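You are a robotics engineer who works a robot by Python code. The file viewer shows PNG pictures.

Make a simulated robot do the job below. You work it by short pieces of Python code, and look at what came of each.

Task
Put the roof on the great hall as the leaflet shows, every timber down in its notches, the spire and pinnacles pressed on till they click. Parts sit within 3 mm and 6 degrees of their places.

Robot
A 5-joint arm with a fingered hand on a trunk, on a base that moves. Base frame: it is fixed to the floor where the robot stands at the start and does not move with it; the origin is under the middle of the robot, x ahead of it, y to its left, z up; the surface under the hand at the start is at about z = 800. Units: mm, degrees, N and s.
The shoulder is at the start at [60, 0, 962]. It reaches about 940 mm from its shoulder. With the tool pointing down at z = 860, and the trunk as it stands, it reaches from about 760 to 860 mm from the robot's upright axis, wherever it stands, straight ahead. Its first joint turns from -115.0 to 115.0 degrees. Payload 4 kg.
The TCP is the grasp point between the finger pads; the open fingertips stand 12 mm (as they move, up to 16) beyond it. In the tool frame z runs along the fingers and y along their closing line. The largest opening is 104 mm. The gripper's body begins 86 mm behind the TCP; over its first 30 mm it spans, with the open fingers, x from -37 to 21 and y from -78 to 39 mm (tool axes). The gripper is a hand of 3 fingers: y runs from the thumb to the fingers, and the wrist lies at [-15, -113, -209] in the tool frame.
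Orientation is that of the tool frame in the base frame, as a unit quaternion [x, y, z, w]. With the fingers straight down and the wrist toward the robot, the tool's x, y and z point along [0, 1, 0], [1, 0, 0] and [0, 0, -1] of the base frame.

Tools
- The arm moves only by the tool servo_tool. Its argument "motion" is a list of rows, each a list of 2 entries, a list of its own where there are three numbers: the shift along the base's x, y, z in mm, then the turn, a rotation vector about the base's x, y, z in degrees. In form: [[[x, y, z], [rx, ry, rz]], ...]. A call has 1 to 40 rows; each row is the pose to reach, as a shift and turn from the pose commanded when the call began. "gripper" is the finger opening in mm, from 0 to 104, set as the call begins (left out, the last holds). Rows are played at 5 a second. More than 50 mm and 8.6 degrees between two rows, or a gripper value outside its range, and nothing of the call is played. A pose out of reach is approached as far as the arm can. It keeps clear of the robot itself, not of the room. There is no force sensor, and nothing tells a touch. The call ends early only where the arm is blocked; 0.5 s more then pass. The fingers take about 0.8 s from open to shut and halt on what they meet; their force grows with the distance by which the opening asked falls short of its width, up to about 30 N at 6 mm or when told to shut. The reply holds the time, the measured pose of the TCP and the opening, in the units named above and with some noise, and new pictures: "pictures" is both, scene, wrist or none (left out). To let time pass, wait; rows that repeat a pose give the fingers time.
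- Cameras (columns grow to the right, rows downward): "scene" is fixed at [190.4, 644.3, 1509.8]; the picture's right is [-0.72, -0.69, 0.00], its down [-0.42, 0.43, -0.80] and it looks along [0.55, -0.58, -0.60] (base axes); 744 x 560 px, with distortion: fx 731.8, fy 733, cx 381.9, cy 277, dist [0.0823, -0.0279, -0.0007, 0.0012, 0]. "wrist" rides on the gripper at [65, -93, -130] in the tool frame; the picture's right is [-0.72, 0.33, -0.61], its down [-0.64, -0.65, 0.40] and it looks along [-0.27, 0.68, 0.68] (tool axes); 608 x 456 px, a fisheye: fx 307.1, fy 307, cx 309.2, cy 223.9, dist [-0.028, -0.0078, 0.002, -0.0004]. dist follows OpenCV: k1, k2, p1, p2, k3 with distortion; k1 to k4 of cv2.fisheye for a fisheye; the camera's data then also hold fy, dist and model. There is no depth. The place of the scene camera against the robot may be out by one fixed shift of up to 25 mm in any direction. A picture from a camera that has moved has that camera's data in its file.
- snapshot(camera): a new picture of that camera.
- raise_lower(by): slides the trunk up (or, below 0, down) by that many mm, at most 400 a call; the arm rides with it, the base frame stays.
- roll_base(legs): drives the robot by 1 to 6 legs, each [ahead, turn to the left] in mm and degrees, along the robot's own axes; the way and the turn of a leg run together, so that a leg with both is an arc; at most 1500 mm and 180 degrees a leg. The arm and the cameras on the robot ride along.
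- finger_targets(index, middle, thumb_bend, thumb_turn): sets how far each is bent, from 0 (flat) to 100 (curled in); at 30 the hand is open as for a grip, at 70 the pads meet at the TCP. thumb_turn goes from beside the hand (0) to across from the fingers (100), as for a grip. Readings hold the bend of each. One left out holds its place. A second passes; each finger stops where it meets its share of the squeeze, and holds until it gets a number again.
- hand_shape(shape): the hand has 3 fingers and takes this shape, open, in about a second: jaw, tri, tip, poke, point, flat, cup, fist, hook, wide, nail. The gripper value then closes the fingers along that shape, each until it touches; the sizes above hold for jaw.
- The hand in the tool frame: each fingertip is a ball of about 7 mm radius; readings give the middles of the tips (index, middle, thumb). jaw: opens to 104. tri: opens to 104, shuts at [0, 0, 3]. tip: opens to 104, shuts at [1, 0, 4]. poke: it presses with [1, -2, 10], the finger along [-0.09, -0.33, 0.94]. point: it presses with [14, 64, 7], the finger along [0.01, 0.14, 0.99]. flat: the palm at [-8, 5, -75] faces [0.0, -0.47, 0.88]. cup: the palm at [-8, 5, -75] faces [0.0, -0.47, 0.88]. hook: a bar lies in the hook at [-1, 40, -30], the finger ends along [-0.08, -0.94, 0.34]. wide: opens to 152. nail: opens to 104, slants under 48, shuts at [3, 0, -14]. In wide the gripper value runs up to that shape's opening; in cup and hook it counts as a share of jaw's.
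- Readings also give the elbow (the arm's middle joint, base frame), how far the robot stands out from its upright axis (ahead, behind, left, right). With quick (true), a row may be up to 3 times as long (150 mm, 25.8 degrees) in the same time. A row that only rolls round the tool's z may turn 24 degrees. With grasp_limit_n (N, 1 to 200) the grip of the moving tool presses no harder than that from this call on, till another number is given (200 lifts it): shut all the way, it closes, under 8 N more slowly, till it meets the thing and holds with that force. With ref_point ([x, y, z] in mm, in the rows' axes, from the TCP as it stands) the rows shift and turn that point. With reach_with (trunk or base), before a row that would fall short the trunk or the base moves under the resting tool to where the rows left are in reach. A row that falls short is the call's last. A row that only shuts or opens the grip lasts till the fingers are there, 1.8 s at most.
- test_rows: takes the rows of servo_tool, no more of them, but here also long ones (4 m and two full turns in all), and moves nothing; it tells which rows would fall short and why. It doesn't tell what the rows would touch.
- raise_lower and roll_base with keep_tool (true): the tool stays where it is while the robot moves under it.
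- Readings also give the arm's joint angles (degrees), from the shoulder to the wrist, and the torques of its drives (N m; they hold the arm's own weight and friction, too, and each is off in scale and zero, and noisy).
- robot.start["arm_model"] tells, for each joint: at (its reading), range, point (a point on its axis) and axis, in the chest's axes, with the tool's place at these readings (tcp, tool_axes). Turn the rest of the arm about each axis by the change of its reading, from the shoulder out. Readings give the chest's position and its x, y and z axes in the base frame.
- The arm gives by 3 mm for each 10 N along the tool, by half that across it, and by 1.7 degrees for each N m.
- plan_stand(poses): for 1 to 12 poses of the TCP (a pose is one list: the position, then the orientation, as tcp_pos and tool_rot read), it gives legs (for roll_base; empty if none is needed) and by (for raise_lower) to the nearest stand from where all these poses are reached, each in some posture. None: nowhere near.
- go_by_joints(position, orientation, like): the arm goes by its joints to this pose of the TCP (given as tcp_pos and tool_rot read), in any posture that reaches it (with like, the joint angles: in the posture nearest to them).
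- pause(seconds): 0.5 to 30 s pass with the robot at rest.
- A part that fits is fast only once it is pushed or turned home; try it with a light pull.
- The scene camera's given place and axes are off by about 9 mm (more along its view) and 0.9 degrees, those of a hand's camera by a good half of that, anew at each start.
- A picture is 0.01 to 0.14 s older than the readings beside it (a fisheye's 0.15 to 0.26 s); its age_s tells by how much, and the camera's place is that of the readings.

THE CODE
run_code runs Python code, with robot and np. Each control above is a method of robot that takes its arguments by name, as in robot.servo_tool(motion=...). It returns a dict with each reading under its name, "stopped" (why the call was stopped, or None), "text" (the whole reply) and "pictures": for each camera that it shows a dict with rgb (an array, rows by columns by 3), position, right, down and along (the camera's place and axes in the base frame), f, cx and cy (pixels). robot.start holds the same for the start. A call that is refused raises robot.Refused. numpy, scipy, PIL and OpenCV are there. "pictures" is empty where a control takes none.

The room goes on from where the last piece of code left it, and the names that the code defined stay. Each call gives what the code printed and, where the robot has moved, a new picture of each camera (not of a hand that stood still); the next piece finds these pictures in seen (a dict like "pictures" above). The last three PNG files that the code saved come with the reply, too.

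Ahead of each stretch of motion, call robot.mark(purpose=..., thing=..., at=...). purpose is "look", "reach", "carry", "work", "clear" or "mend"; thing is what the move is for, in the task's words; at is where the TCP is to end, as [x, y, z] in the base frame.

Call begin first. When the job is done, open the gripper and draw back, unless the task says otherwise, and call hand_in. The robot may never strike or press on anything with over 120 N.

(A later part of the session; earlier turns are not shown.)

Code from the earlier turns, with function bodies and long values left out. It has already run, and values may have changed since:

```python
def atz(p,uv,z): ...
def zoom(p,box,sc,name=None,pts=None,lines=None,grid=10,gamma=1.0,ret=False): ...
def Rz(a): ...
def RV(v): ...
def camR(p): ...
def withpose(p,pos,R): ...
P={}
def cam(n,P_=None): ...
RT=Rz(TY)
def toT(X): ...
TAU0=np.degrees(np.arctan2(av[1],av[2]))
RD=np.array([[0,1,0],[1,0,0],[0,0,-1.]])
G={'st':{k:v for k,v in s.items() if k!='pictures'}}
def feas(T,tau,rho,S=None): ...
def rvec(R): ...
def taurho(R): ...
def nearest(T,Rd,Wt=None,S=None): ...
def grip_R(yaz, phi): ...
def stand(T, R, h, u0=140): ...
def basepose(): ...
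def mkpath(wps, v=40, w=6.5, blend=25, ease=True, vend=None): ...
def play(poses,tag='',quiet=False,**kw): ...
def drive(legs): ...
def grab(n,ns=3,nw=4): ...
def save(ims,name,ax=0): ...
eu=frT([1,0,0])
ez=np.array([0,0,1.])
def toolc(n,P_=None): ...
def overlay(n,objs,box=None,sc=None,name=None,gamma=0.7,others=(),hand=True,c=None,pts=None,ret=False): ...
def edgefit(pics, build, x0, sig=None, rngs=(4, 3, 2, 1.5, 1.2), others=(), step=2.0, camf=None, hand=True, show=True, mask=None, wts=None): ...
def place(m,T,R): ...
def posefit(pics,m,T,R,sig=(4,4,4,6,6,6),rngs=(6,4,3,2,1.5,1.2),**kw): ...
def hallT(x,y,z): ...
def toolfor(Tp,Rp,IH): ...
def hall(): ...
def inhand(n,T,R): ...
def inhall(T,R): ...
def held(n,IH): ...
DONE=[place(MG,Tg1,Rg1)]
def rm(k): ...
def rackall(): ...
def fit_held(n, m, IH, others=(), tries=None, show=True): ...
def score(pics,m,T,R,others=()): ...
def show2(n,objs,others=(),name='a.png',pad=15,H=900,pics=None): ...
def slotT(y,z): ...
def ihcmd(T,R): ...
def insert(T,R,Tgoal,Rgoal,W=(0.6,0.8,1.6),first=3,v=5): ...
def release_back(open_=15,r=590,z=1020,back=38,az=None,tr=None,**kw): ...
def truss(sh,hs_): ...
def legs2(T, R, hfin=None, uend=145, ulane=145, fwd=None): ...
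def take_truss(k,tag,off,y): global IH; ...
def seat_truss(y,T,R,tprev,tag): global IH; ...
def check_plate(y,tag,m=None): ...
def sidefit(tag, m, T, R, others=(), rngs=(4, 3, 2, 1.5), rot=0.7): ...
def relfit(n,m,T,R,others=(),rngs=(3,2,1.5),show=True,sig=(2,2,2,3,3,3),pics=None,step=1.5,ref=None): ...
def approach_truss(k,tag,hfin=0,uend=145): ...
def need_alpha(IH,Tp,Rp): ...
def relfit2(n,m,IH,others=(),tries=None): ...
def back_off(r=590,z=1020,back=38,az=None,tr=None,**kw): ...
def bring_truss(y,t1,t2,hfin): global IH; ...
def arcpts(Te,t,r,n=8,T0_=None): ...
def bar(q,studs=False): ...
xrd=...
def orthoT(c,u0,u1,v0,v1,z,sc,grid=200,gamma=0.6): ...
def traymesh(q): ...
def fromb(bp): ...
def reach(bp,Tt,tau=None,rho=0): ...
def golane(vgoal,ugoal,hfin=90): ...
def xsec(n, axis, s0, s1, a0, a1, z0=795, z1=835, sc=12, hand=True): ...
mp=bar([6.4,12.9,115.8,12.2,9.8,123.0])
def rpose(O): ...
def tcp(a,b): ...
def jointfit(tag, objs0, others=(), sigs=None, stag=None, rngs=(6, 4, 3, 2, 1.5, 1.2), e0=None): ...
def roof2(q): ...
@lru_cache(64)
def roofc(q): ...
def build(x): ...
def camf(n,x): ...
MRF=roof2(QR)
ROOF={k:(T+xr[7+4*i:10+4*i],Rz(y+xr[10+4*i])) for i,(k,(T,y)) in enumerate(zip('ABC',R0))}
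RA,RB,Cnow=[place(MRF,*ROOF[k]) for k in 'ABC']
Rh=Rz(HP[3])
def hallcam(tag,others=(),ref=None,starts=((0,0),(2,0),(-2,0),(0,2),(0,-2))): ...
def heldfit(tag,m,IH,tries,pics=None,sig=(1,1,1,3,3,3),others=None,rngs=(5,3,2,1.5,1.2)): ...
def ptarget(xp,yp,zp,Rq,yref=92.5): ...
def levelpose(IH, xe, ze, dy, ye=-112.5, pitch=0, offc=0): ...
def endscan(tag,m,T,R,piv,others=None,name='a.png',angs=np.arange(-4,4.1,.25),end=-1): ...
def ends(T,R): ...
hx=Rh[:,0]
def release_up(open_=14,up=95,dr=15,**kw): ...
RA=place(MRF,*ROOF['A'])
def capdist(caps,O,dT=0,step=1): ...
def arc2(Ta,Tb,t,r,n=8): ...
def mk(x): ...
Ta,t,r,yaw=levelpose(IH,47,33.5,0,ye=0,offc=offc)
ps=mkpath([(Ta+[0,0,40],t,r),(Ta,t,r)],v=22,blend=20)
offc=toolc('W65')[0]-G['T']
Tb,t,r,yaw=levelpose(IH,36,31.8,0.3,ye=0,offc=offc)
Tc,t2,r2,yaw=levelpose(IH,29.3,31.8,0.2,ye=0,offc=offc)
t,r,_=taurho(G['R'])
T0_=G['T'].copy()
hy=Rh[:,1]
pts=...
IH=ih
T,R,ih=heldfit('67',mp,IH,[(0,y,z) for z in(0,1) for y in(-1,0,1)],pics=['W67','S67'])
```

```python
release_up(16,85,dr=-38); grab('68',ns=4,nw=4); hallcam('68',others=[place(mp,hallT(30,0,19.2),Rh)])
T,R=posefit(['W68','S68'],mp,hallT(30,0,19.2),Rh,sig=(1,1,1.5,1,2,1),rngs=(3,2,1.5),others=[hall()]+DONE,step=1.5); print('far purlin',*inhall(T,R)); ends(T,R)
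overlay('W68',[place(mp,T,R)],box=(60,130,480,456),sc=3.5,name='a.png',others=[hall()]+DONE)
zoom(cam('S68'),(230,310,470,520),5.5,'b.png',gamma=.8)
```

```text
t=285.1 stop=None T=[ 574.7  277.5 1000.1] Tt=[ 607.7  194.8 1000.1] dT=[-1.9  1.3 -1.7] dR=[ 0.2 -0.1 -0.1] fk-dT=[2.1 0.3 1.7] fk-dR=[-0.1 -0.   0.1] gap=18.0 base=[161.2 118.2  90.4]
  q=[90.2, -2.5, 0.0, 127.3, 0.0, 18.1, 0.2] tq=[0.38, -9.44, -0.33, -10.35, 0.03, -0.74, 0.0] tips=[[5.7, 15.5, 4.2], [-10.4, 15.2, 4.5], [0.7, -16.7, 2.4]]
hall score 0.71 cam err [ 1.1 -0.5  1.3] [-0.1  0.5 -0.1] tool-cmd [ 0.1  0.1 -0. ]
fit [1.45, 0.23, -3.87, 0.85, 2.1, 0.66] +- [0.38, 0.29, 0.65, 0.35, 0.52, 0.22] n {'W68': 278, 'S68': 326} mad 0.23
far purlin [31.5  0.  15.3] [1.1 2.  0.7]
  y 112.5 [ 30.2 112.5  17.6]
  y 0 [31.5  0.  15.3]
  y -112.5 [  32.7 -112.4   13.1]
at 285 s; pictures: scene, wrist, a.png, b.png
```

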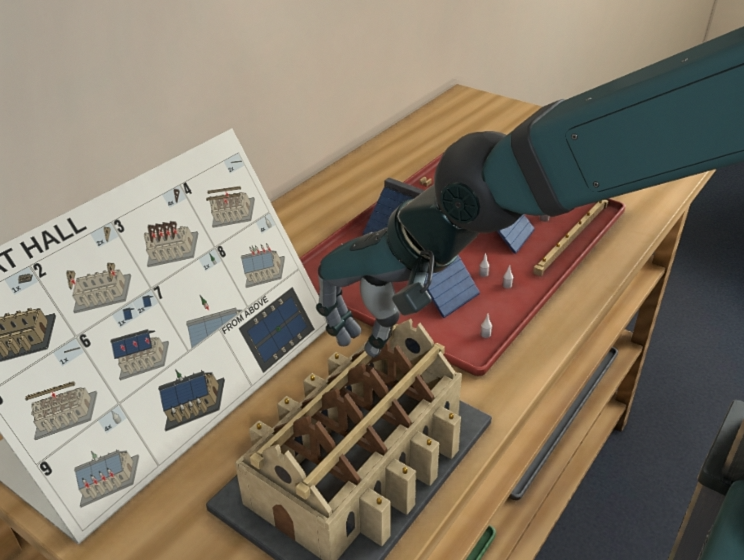

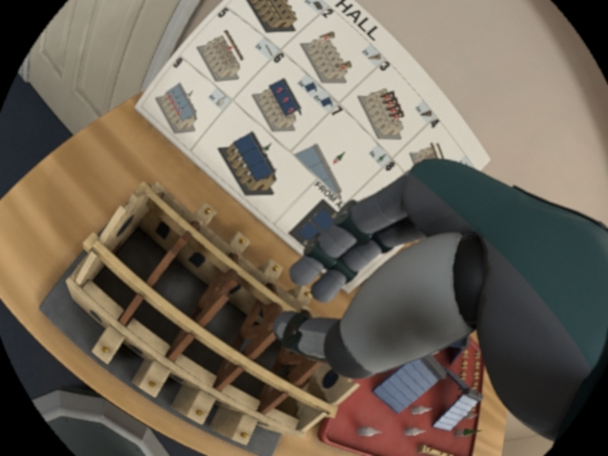

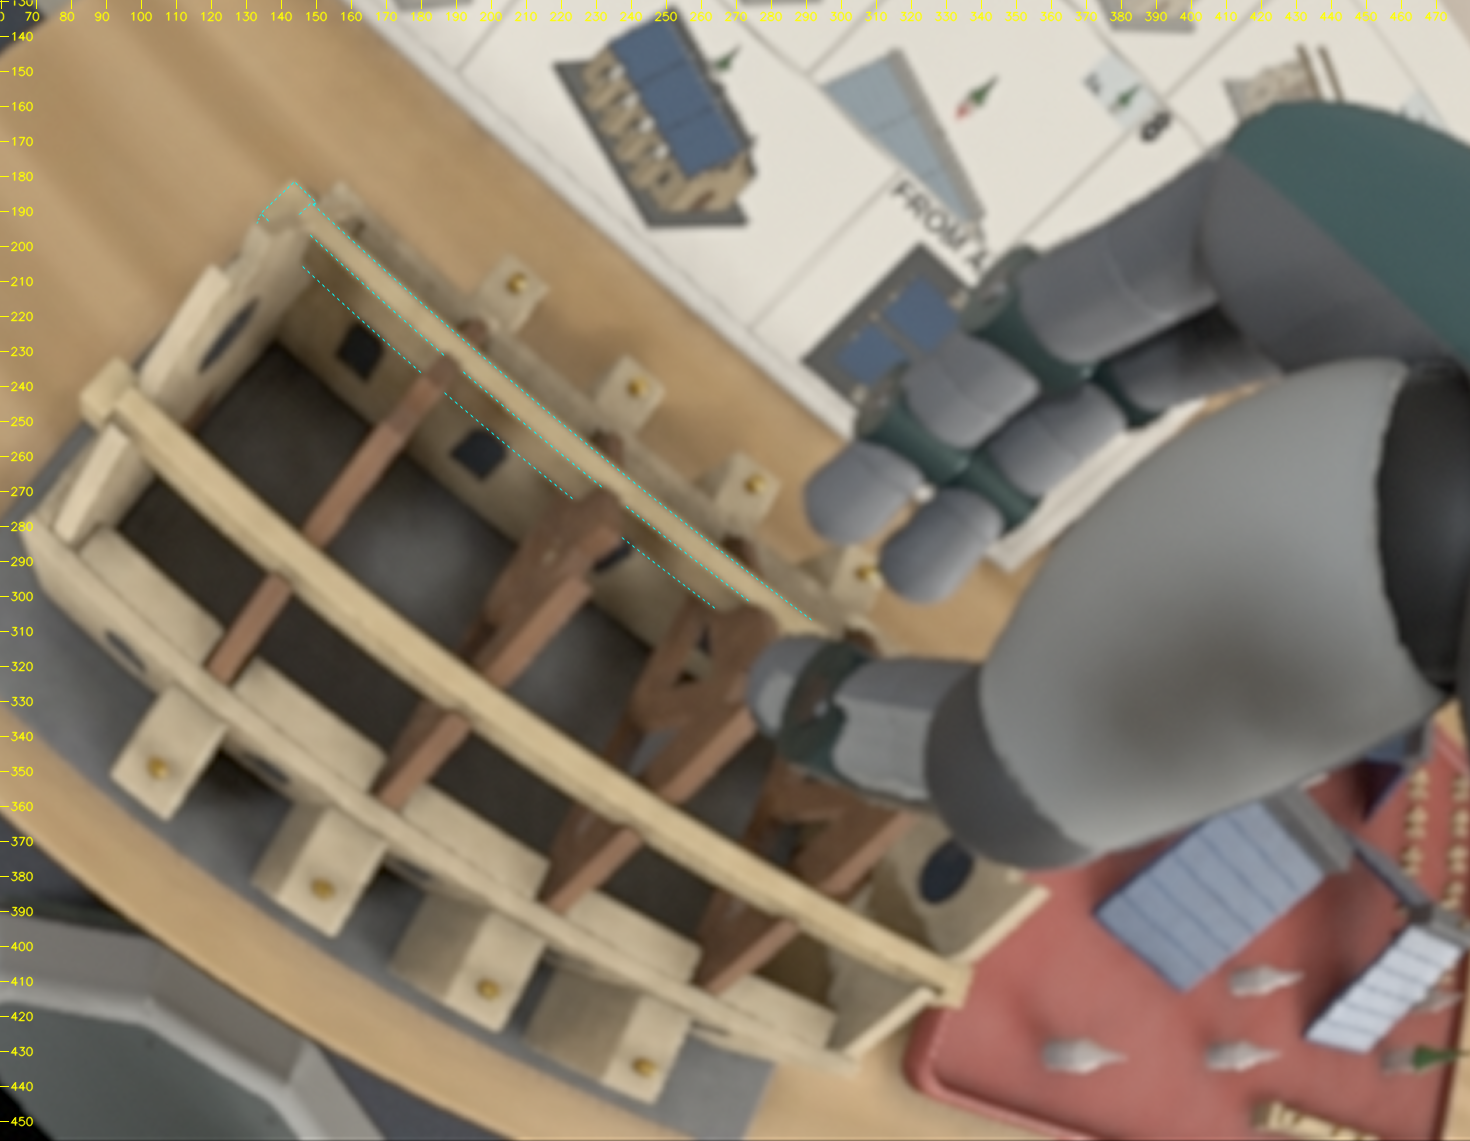

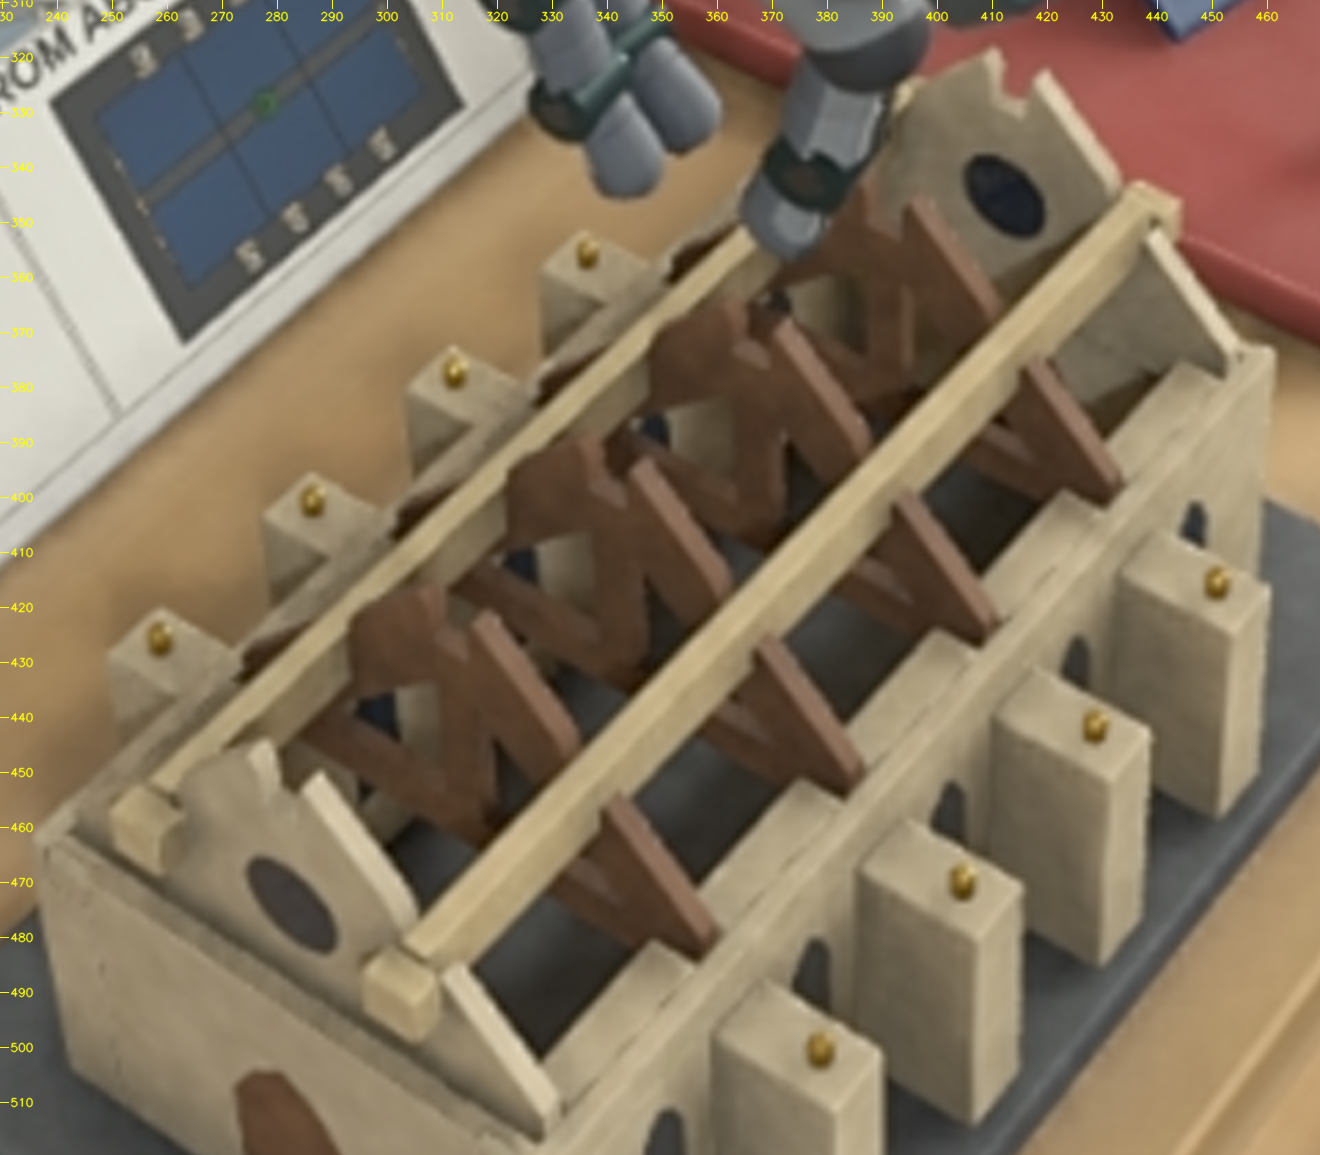

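```python
mr=bar(xrd[4:]); Tr,Rr=xrd[:3].copy(),Rz(xrd[3]); b=basepose()
Tg=Tr+Rr@np.array([1.5,1.5,13]); Rg=grip_R(xrd[3],0); st_=stand(Tg,Rg,b[2],b[0]+3.4); d=st_[0][1]-b[1]; print(st_,d)
G['thing']='ridge beam'; robot.mark(purpose='reach',thing='ridge beam',at=Tg.tolist())
drive([[d,0]]); grab('69',ns=5,nw=3)
T,R=posefit(['S69'],mp,hallT(30,0,19.2),Rh,sig=(.15,.5,2,1,.5,.1),rngs=(3,2,1.5),others=[hall()]+DONE,step=1.5); print('far purlin',*inhall(T,R)); DONE.append(place(mp,T,R))
T,R=posefit(['S69'],mp,hallT(-29.8,0,19.2),Rh,sig=(.15,.5,2,1,.5,.1),rngs=(3,2,1.5),others=[hall()]+DONE[:-2],step=1.5); print('near purlin',*inhall(T,R))
Th=Tg+[0,0,40]; t,r,e=nearest(Th,Rg,np.diag([2,2,1])); print(t,r,e)
play(mkpath([(Th,t,r)],v=35)); grab('70',ns=3,nw=4)
ps=jointfit('70',[(mr,Tr,Rr),(MRF,*ROOF['C'])],others=[RB,RA],sigs=[(2,2,.7,.1,.1,1),(1,1,.7,.1,.1,1)],stag='63')
overlay('W70',[place(mr,*ps[0]),place(MRF,*ps[1])],box=(0,0,608,456),sc=2.6,name='a.png')
```

```text
(array([ 164.6, -441.4,   90.4]), np.float64(332.2266812318938), np.float64(-0.6597941446155715)) -559.6043251733988
t=288.3 stop=None T=[ 657.1 -276.8 1001.8] Tt=[ 612.2 -365.6 1001.8] dT=[0. 0. 0.] dR=[ 0.1 -0.2  0. ] fk-dT=[-0.4 -0.5 -0.6] fk-dR=[-0.1  0.2 -0. ] gap=18.0 base=[ 162.9 -441.5   90.2]
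  q=[90.2, -2.4, 0.0, 127.3, 0.0, 18.1, 0.2] tq=[1.33, -10.04, -0.26, -9.97, 0.04, -0.75, -0.04] tips=[[5.7, 15.5, 4.2], [-10.4, 15.2, 4.5], [0.7, -16.7, 2.4]]
fit [-0.02, -0.23, -1.46, -0.09, 0.2, -0.0] +- [0.15, 0.22, 0.25, 0.16, 0.43, 0.09] n {'S69': 390} mad 0.17
far purlin [29.9 -0.2 17.7] [-0.1  0.2 -0. ]
fit [-0.07, -0.52, -1.43, -0.04, -0.1, -0.05] +- [0.14, 0.2, 0.27, 0.14, 0.37, 0.07] n {'S69': 532} mad 0.06
near purlin [-29.9  -0.5  17.8] [-0.1 -0.1 -0. ]
36.99708882420897 0.004945152307186622 [0. 0. 0.]
t=289.9 stop=None T=[ 656.1 -282.4  859.4] Tt=[ 610.4 -371.   859.4] dT=[ 0.2  0.5 -1.8] dR=[-0.1 -0.1 -0.1] fk-dT=[-0.2 -0.2  1.7] fk-dR=[0.2 0.  0. ] gap=18.0 base=[ 163.1 -441.8   90.2]
  q=[90.8, 15.2, 0.0, 135.1, 0.0, -7.4, 0.1] tq=[0.34, -13.64, -0.3, -7.25, 0.07, -0.63, -0.03] tips=[[5.7, 15.5, 4.2], [-10.4, 15.2, 4.5], [0.7, -16.7, 2.4]]
cam err [-0.6  0.2  2.3] [ 0.4 -0.3 -0.1] tool-cmd [-0.2 -0.8  1.1]
  part [ 607.8 -372.7  809. ] [-0.1  0.1 -0.8] moved [-0.8  0.2  0.8] score 0.75 0.9
  part [ 733.6 -313.3  805.1] [ 0.  -0.1  5.2] moved [ 0.2 -1.  -0.5] score 0.8 0.79
at 290 s; pictures: scene, wrist, a.png
```

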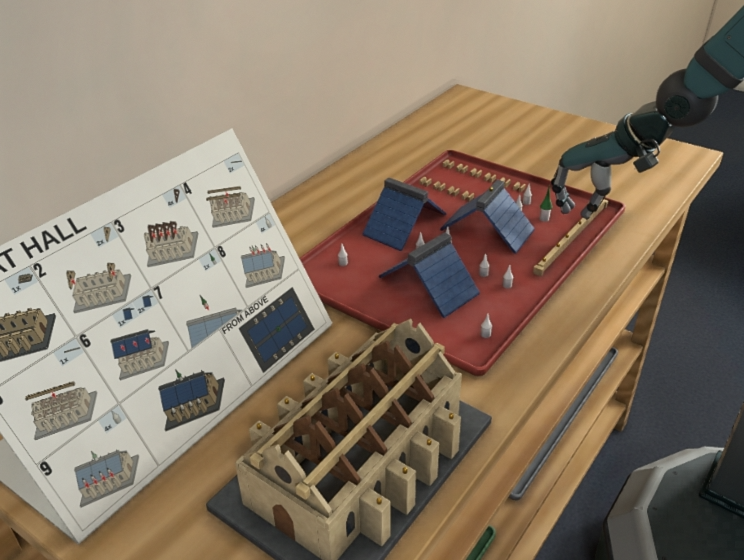

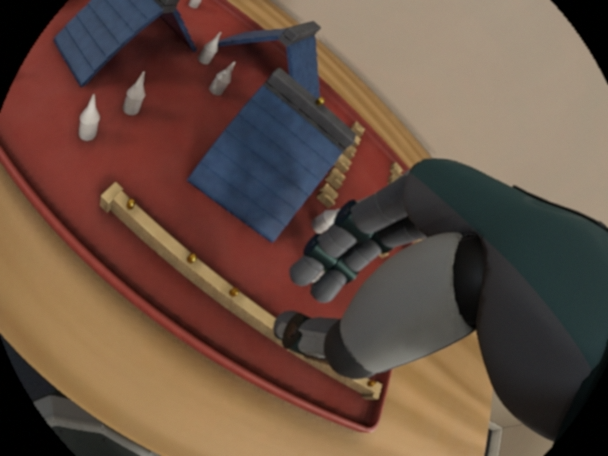

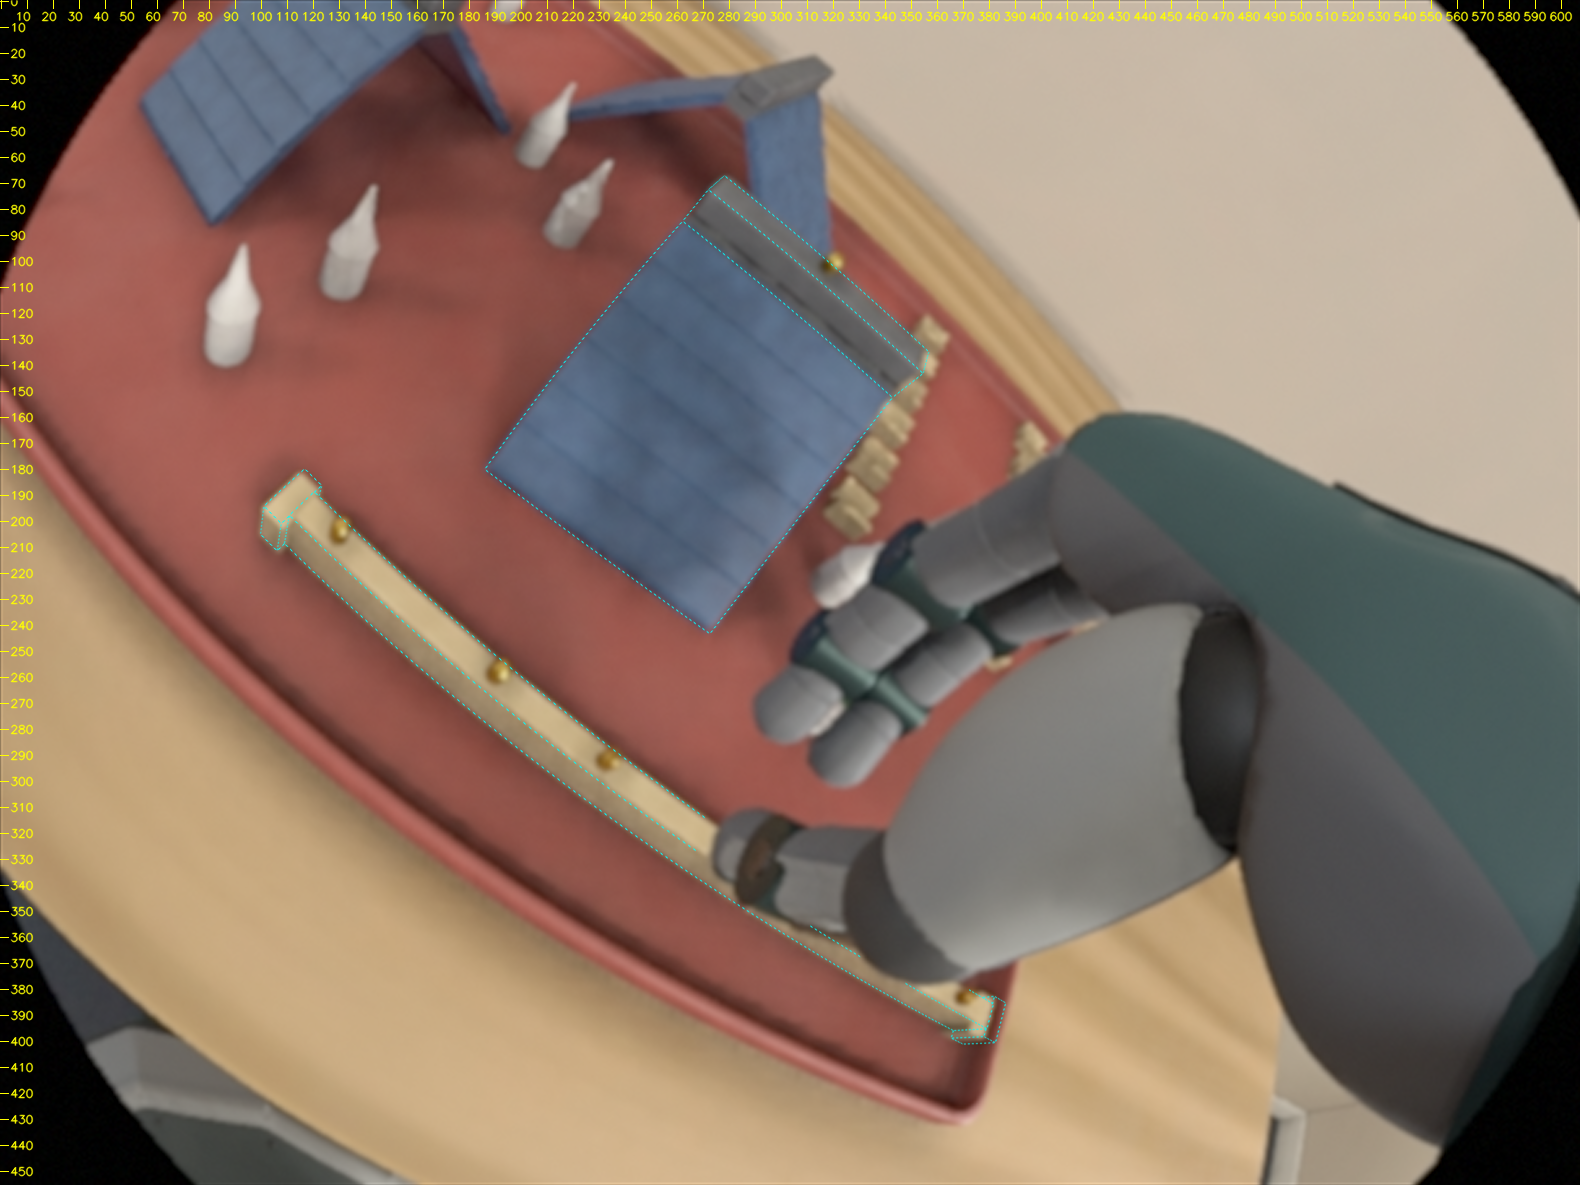

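```python
w='W70'; P['e_t'+w][:]=0; P['e_r'+w][:]=0; base=cam(w); Rb=camR(base)
qr0=np.array([8.7,13.8,115.8,14.1,10.8,123.0]); Tc_,Rc_=ps[1]
def build(x): return [place(bar(qr0+x[6:12]),Tr+x[12:15],Rz(x[15])@Rr),place(MRF,Tc_+x[16:19],Rz(x[19])@Rc_)]
camf=lambda n,x: withpose(base,base['position']+x[:3],RV(x[3:6])@Rb) if n==w else cam(n)
x=edgefit([w,'S63','S49'],build,np.zeros(20),sig=[1.5]*3+[.2]*3+[.5,1,.5,1,1.5,.7]+[2,2,1.5,1]+[1,1,1,1],rngs=(5,4,3,2,1.5,1.2),others=[RA,RB],camf=camf,step=1.2)
P['e_t'+w]=x[:3].copy(); P['e_r'+w]=x[3:6].copy(); QRD=qr0+x[6:12]; mr=bar(QRD); Tr2,Rr2=Tr+x[12:15],Rz(x[15])@Rr; print(QRD,toT(Tr2),rvec(RT.T@Rr2),RT.T@(toolc(w)[0]-G['T']))
o=[place(mr,Tr2,Rr2)]
save([overlay(w,o,box=(90,170,160,240),sc=9,ret=True),overlay(w,o,box=(330,345,400,415),sc=9,ret=True),overlay('S63',o,box=(525,245,560,280),sc=18,ret=True)],'a.png',1)
# studs
c=cam(w)
for px in[(130.3,204),(191,258),(232.7,292.5),(370,383)]:
    X=atz(c,np.array([px]),Tr2[2]+QRD[1]+2.3); print(Rr2.T@(np.ravel(X)-Tr2))
zoom(c,(120,190,250,310),9,'b.png',gamma=.7)
```

```text
fit [-0.39, 0.16, 2.96, 0.29, -0.14, -0.1, -0.48, 1.21, -0.13, -0.12, 1.28, 0.17, -0.04, 0.99, -1.89, 0.01, 0.02, -0.12, 0.09, -0.0] +- [0.4, 0.64, 0.57, 0.11, 0.14, 0.08, 0.07, 0.16, 0.24, 0.2, 0.25, 0.25, 0.3, 0.53, 0.44, 0.05, 0.31, 0.49, 0.37, 0.11] n {'W70': 990, 'S63': 1544, 'S49': 1542} mad 0.15
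[  8.2  15.  115.7  14.   12.1 123.2] [ 608.7 -371.9  806.3] [ 0.   0.  -0.7] [-0.3 -0.9  1.7]
[  0.3 104.1  17.3]
[ 0.2 56.  17.3]
[-0.5 24.2 17.3]
[  -0.  -103.6   17.3]
at 290 s; pictures: a.png, b.png
```

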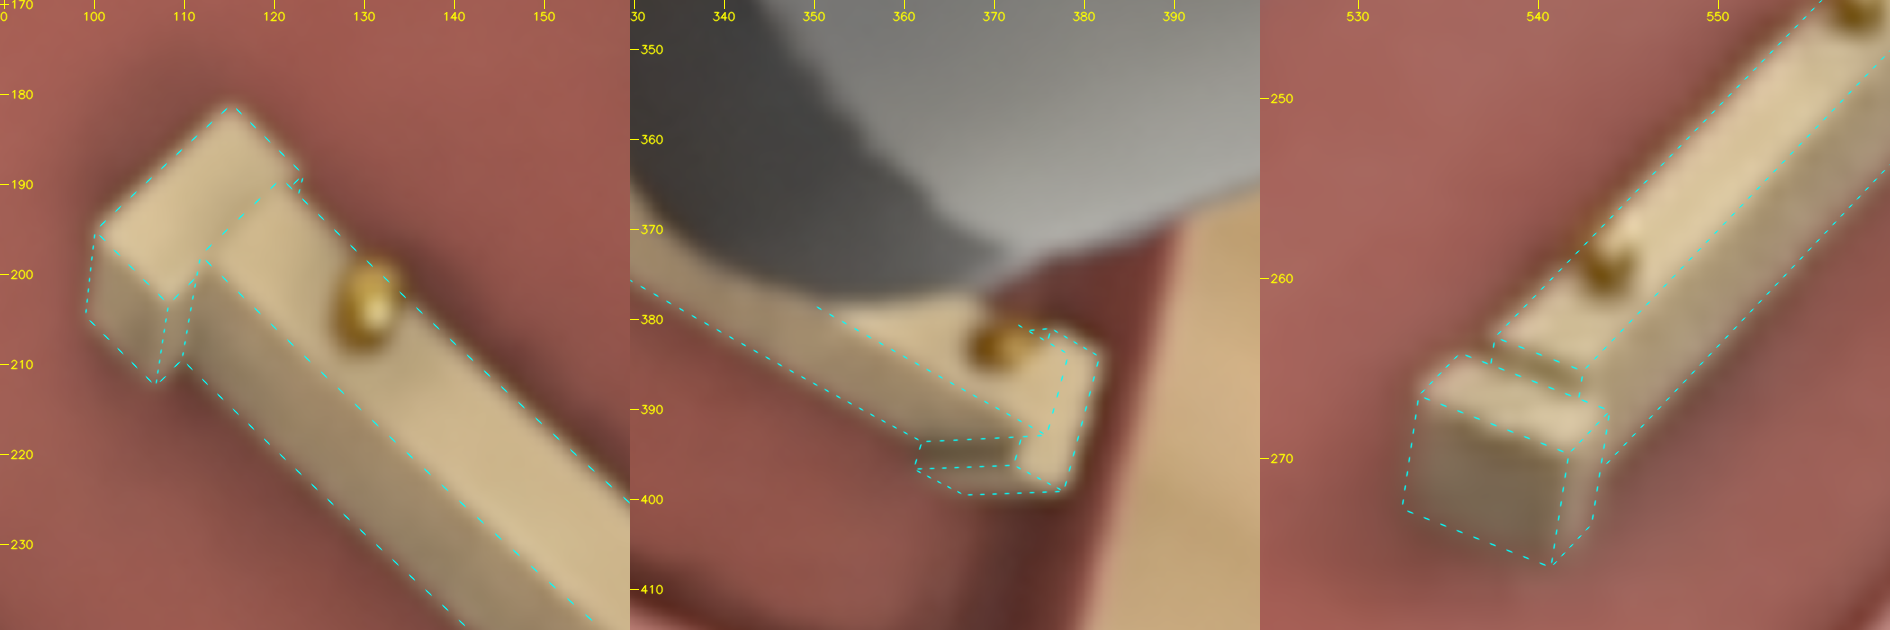

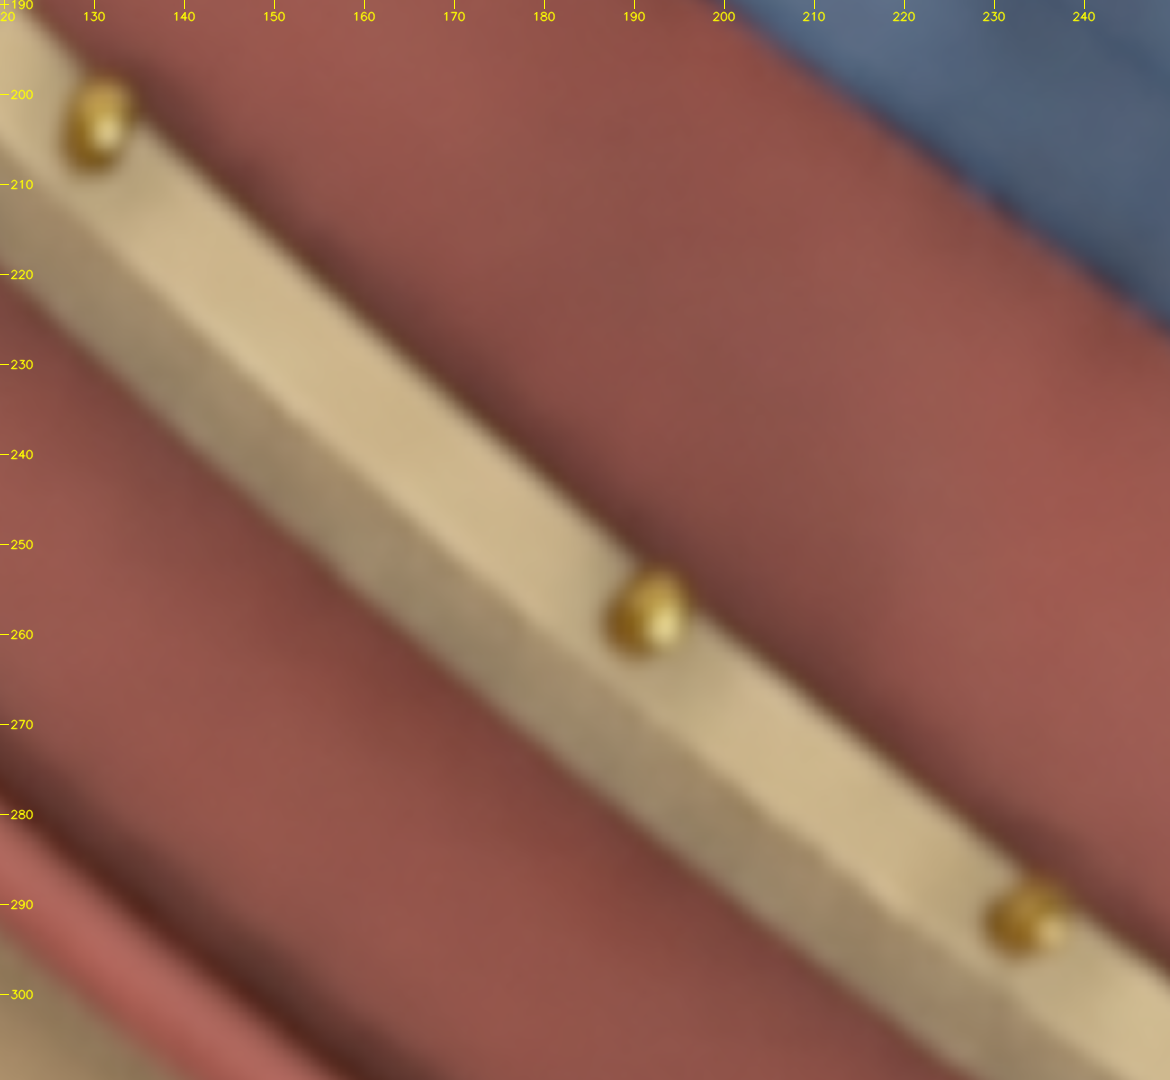

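```python
print('rim',toT(np.ravel(atz(c,np.array([[168,324.5]]),816))))
off=toolc('W70')[0]-G['T']; Tk=Tr2+Rr2@np.array([1.8,2.2,13.3]); Tc=Tk-off; t,r,e=nearest(Tc,grip_R(7.3,0),np.diag([2,2,1])); print(e)
robot.mark(purpose='reach',thing='ridge beam',at=Tc.tolist())
play(mkpath([(Tc+[0,0,22],t,r),(Tc,t,r)],v=13,blend=8),quiet=True)
play([(G['T'],G['R'])],gripper=0,grasp_limit_n=20); grab('71',ns=3,nw=4)
ps=jointfit('71',[(mr,Tr2,Rr2),(MRF,Tc_,Rc_)],others=[RB,RA],sigs=[(3,3,.5,.3,2,2),(.5,.5,.5,.1,.1,.5)])
T,R=ps[0]; IH=inhand('W71',T,R); print('tcp in part',-IH[1].T@IH[0],rvec(IH[1]@RD))
overlay('W71',[place(mr,T,R),place(MRF,*ps[1])],box=(0,0,608,456),sc=2.6,name='a.png')
```

```text
rim [ 570.9 -326.6  816. ]
[0.1 0.  0.3]
t=292.4 stop=None T=[ 655.5 -280.3  817.2] Tt=[ 610.1 -368.8  817.2] dT=[-0.7 -0.1 -0.7] dR=[-0.  -0.1 -0.2] fk-dT=[ 0.3 -0.6  0.5] fk-dR=[ 0.  -0.   0.1] gap=6.1 base=[ 163.  -441.8   90.2]
  q=[90.6, 22.6, 0.0, 135.2, 0.0, -14.9, 0.2] tq=[0.64, -14.29, -0.36, -5.75, 0.04, -0.83, -0.01] tips=[[5.4, 7.3, 3.5], [-11.2, 7.3, 3.1], [0.0, -10.9, 2.5]]
cam err [ 0.8 -0.2  0. ] [-0.   0.2 -0.1] tool-cmd [ 0.1 -1.7 -0.3]
  part [ 607.8 -372.   806.4] [-0.1  0.6 -0.3] moved [-0.8 -0.1  0.2] score 0.87 0.94
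  part [ 733.7 -313.5  805.2] [ 0.1 -0.3  5.3] moved [ 0.1 -0.2  0.1] score 0.78 0.82
tcp in part [ 2.9  1.5 11.1] [ 0.5 -0.2 -0.4]
at 292 s; pictures: scene, wrist, a.png
```

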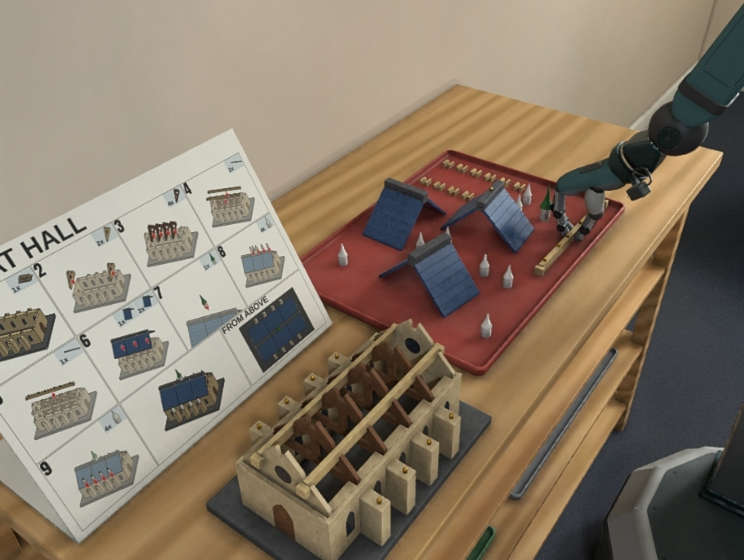

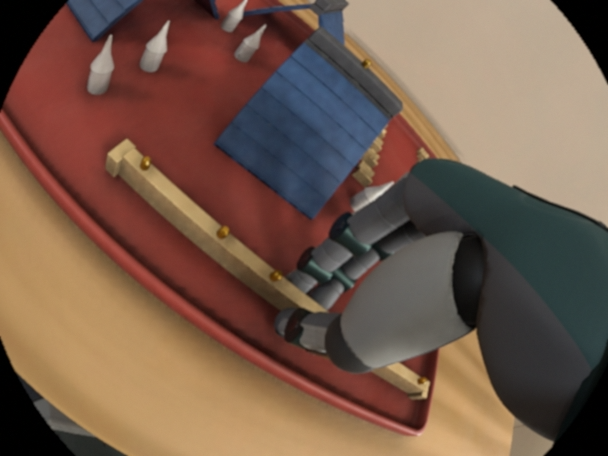

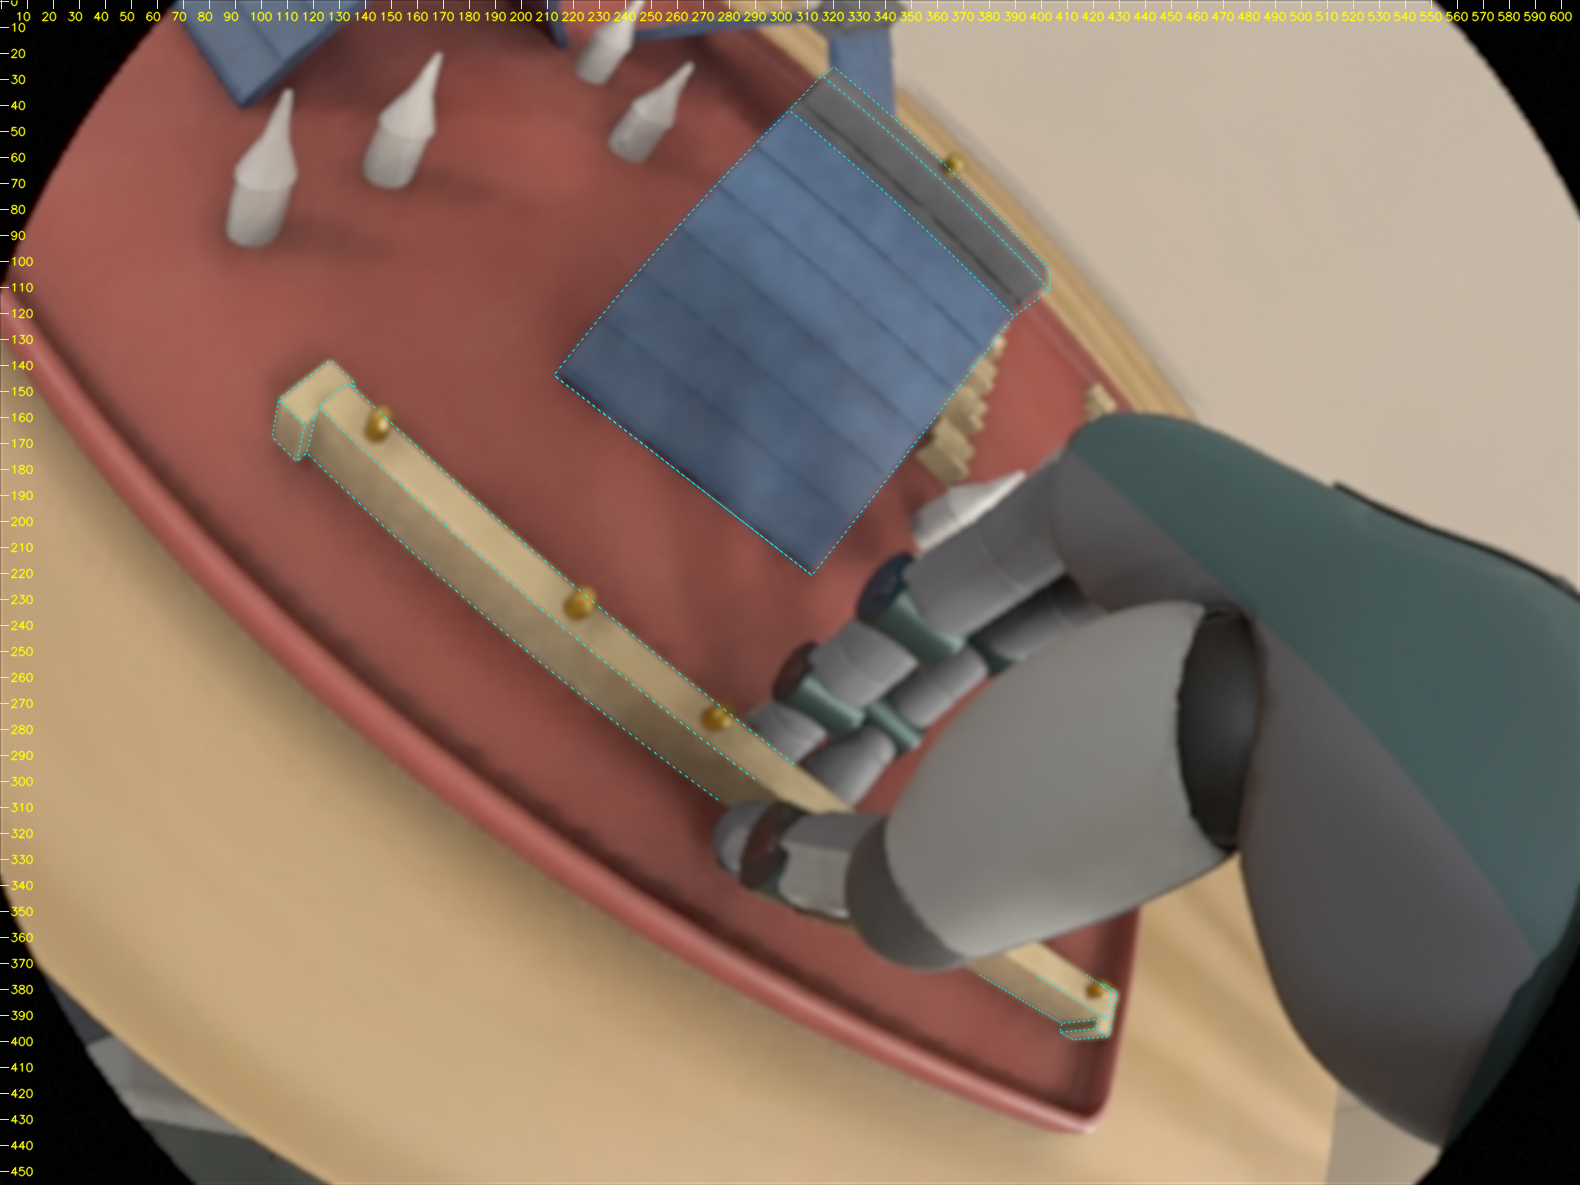

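```python
def lift_to(Te,t2=None,r2=None,up=60,v=34):
    t,r,_=taurho(G['R']); T0_=G['T'].copy(); p1=[(T0_+[0,0,4],G['R']),(T0_+[0,0,12],G['R'])]; G['T']=p1[-1][0]
    p2=mkpath([(T0_+[0,0,up],t,r),(Te,t if t2 is None else t2,r if r2 is None else r2)],v=v,blend=30); G['T']=T0_; return play(p1+p2)
Tp=hallT(0,0,44); robot.mark(purpose='carry',thing='ridge beam',at=toolfor(Tp,Rh,IH)[0].tolist())
Te=G['T']+eu*12; Te[2]=985; lift_to(Te,TAU0+2); grab('72',ns=3,nw=4)
T,R,ih=heldfit('72',mr,IH,[(3,y,z) for z in(-3,0,3) for y in(-1.5,1.5)],others=[RA,RB,Cnow],sig=(1.5,1.5,1.5,3,3,3)); IH=ih
Tt,Rt=toolfor(Tp,Rh,IH); b=basepose(); st_=stand(Tt,Rt,b[2],b[0]-2); d=st_[0][1]-b[1]; print(st_,d,taurho(Rt))
drive([[d,0]]); grab('73',ns=3,nw=4)
hallcam('73',others=[place(mr,*held('73',IH))])
T,R,ih=heldfit('73',mr,IH,[(0,y,z) for z in(-6,-3,0,3,6) for y in(-1.5,1.5)],pics=['W73','S73'])
overlay('W73',[place(mr,T,R)],box=(60,100,480,456),sc=3.5,name='a.png'); ends(T,R); print(need_alpha(ih,Tp,Rh))
```

```text
t=294.7 stop=None T=[ 668.8 -279.5  984.2] Tt=[ 623.4 -369.9  984.2] dT=[ 0.7 -1.  -0.8] dR=[-0.1  0.4 -0.2] fk-dT=[-0.7  0.1  0.8] fk-dR=[ 0.  -0.1  0.2] gap=4.6 base=[ 163.1 -441.8   90.2]
  q=[90.6, 0.2, 0.0, 128.1, 0.0, 13.0, 0.1] tq=[-0.05, -11.23, -0.32, -9.98, 0.03, -0.74, 0.06] tips=[[5.4, 7.3, 3.5], [-10.0, 6.4, 3.7], [1.4, -10.4, 1.6]]
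score 0.73 in hall [   3.8 -565.7   90.1] [ 2.2  0.9 -2. ] tcp in part [ 1.8  2.1 10. ] rot [2.2 2.3 1.8]
score 0.34 in hall [   4.9 -562.9   89.2] [-2.  -5.5 -4.3] tcp in part [ 2.  -1.4 10.8] rot [-4.2 -1.9  4. ]
score 0.22 in hall [   3.4 -565.3   88.2] [ 0.9 -1.4 -0.2] tcp in part [ 2.7  1.5 11.8] rot [-0.1  1.   0. ]
(array([161.1, 131.2,  90.2]), np.float64(336.6757640487613), np.float64(-1.1337429172618165)) 572.963857532168 (np.float64(39.65393389528892), np.float64(-3.219763350259219), np.float64(6.8662570827381835))
t=298.1 stop=None T=[582.2 297.7 983.9] Tt=[618.  213.8 983.9] dT=[0. 0. 0.] dR=[ 0. -0.  0.] fk-dT=[-0.3  0.3  0.8] fk-dR=[-0.  0. -0.] gap=4.6 base=[158.7 139.4  90.6]
  q=[90.7, 0.1, 0.0, 128.5, 0.0, 12.3, 0.2] tq=[-0.24, -10.49, -0.26, -9.83, 0.03, -0.78, 0.06] tips=[[5.4, 7.3, 3.5], [-11.5, 6.7, 2.7], [1.4, -10.4, 1.6]]
hall score 0.71 cam err [3.1 0.5 0.2] [-0.1  0.7 -0.1] tool-cmd [ 1.1  1.1 -0.6]
score 0.63 in hall [-2.1 19.8 89.2] [ 0.9  4.3 -2.3] tcp in part [1.8 2.3 9.9] rot [ 3.2 -1.3  0.6]
score 0.57 in hall [ 0.1 20.  86.9] [ 1.9  1.  -1.9] tcp in part [ 0.2  2.3 12.1] rot [-0.1 -0.3  0.2]
score 0.51 in hall [-3.4 19.8 89.6] [ 0.7  7.9 -3.2] tcp in part [2.6 2.4 9.8] rot [ 6.8 -1.5  1.4]
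  y 112.5 [  2.5 132.2  90.8]
  y 0 [-2.1 19.8 89.2]
  y -112.5 [ -6.7 -92.6  87.7]
(np.float64(1.191564754400023), np.float64(-3.6823313004062452), np.float64(329.37936108080606))
at 298 s; pictures: scene, wrist, a.png
```

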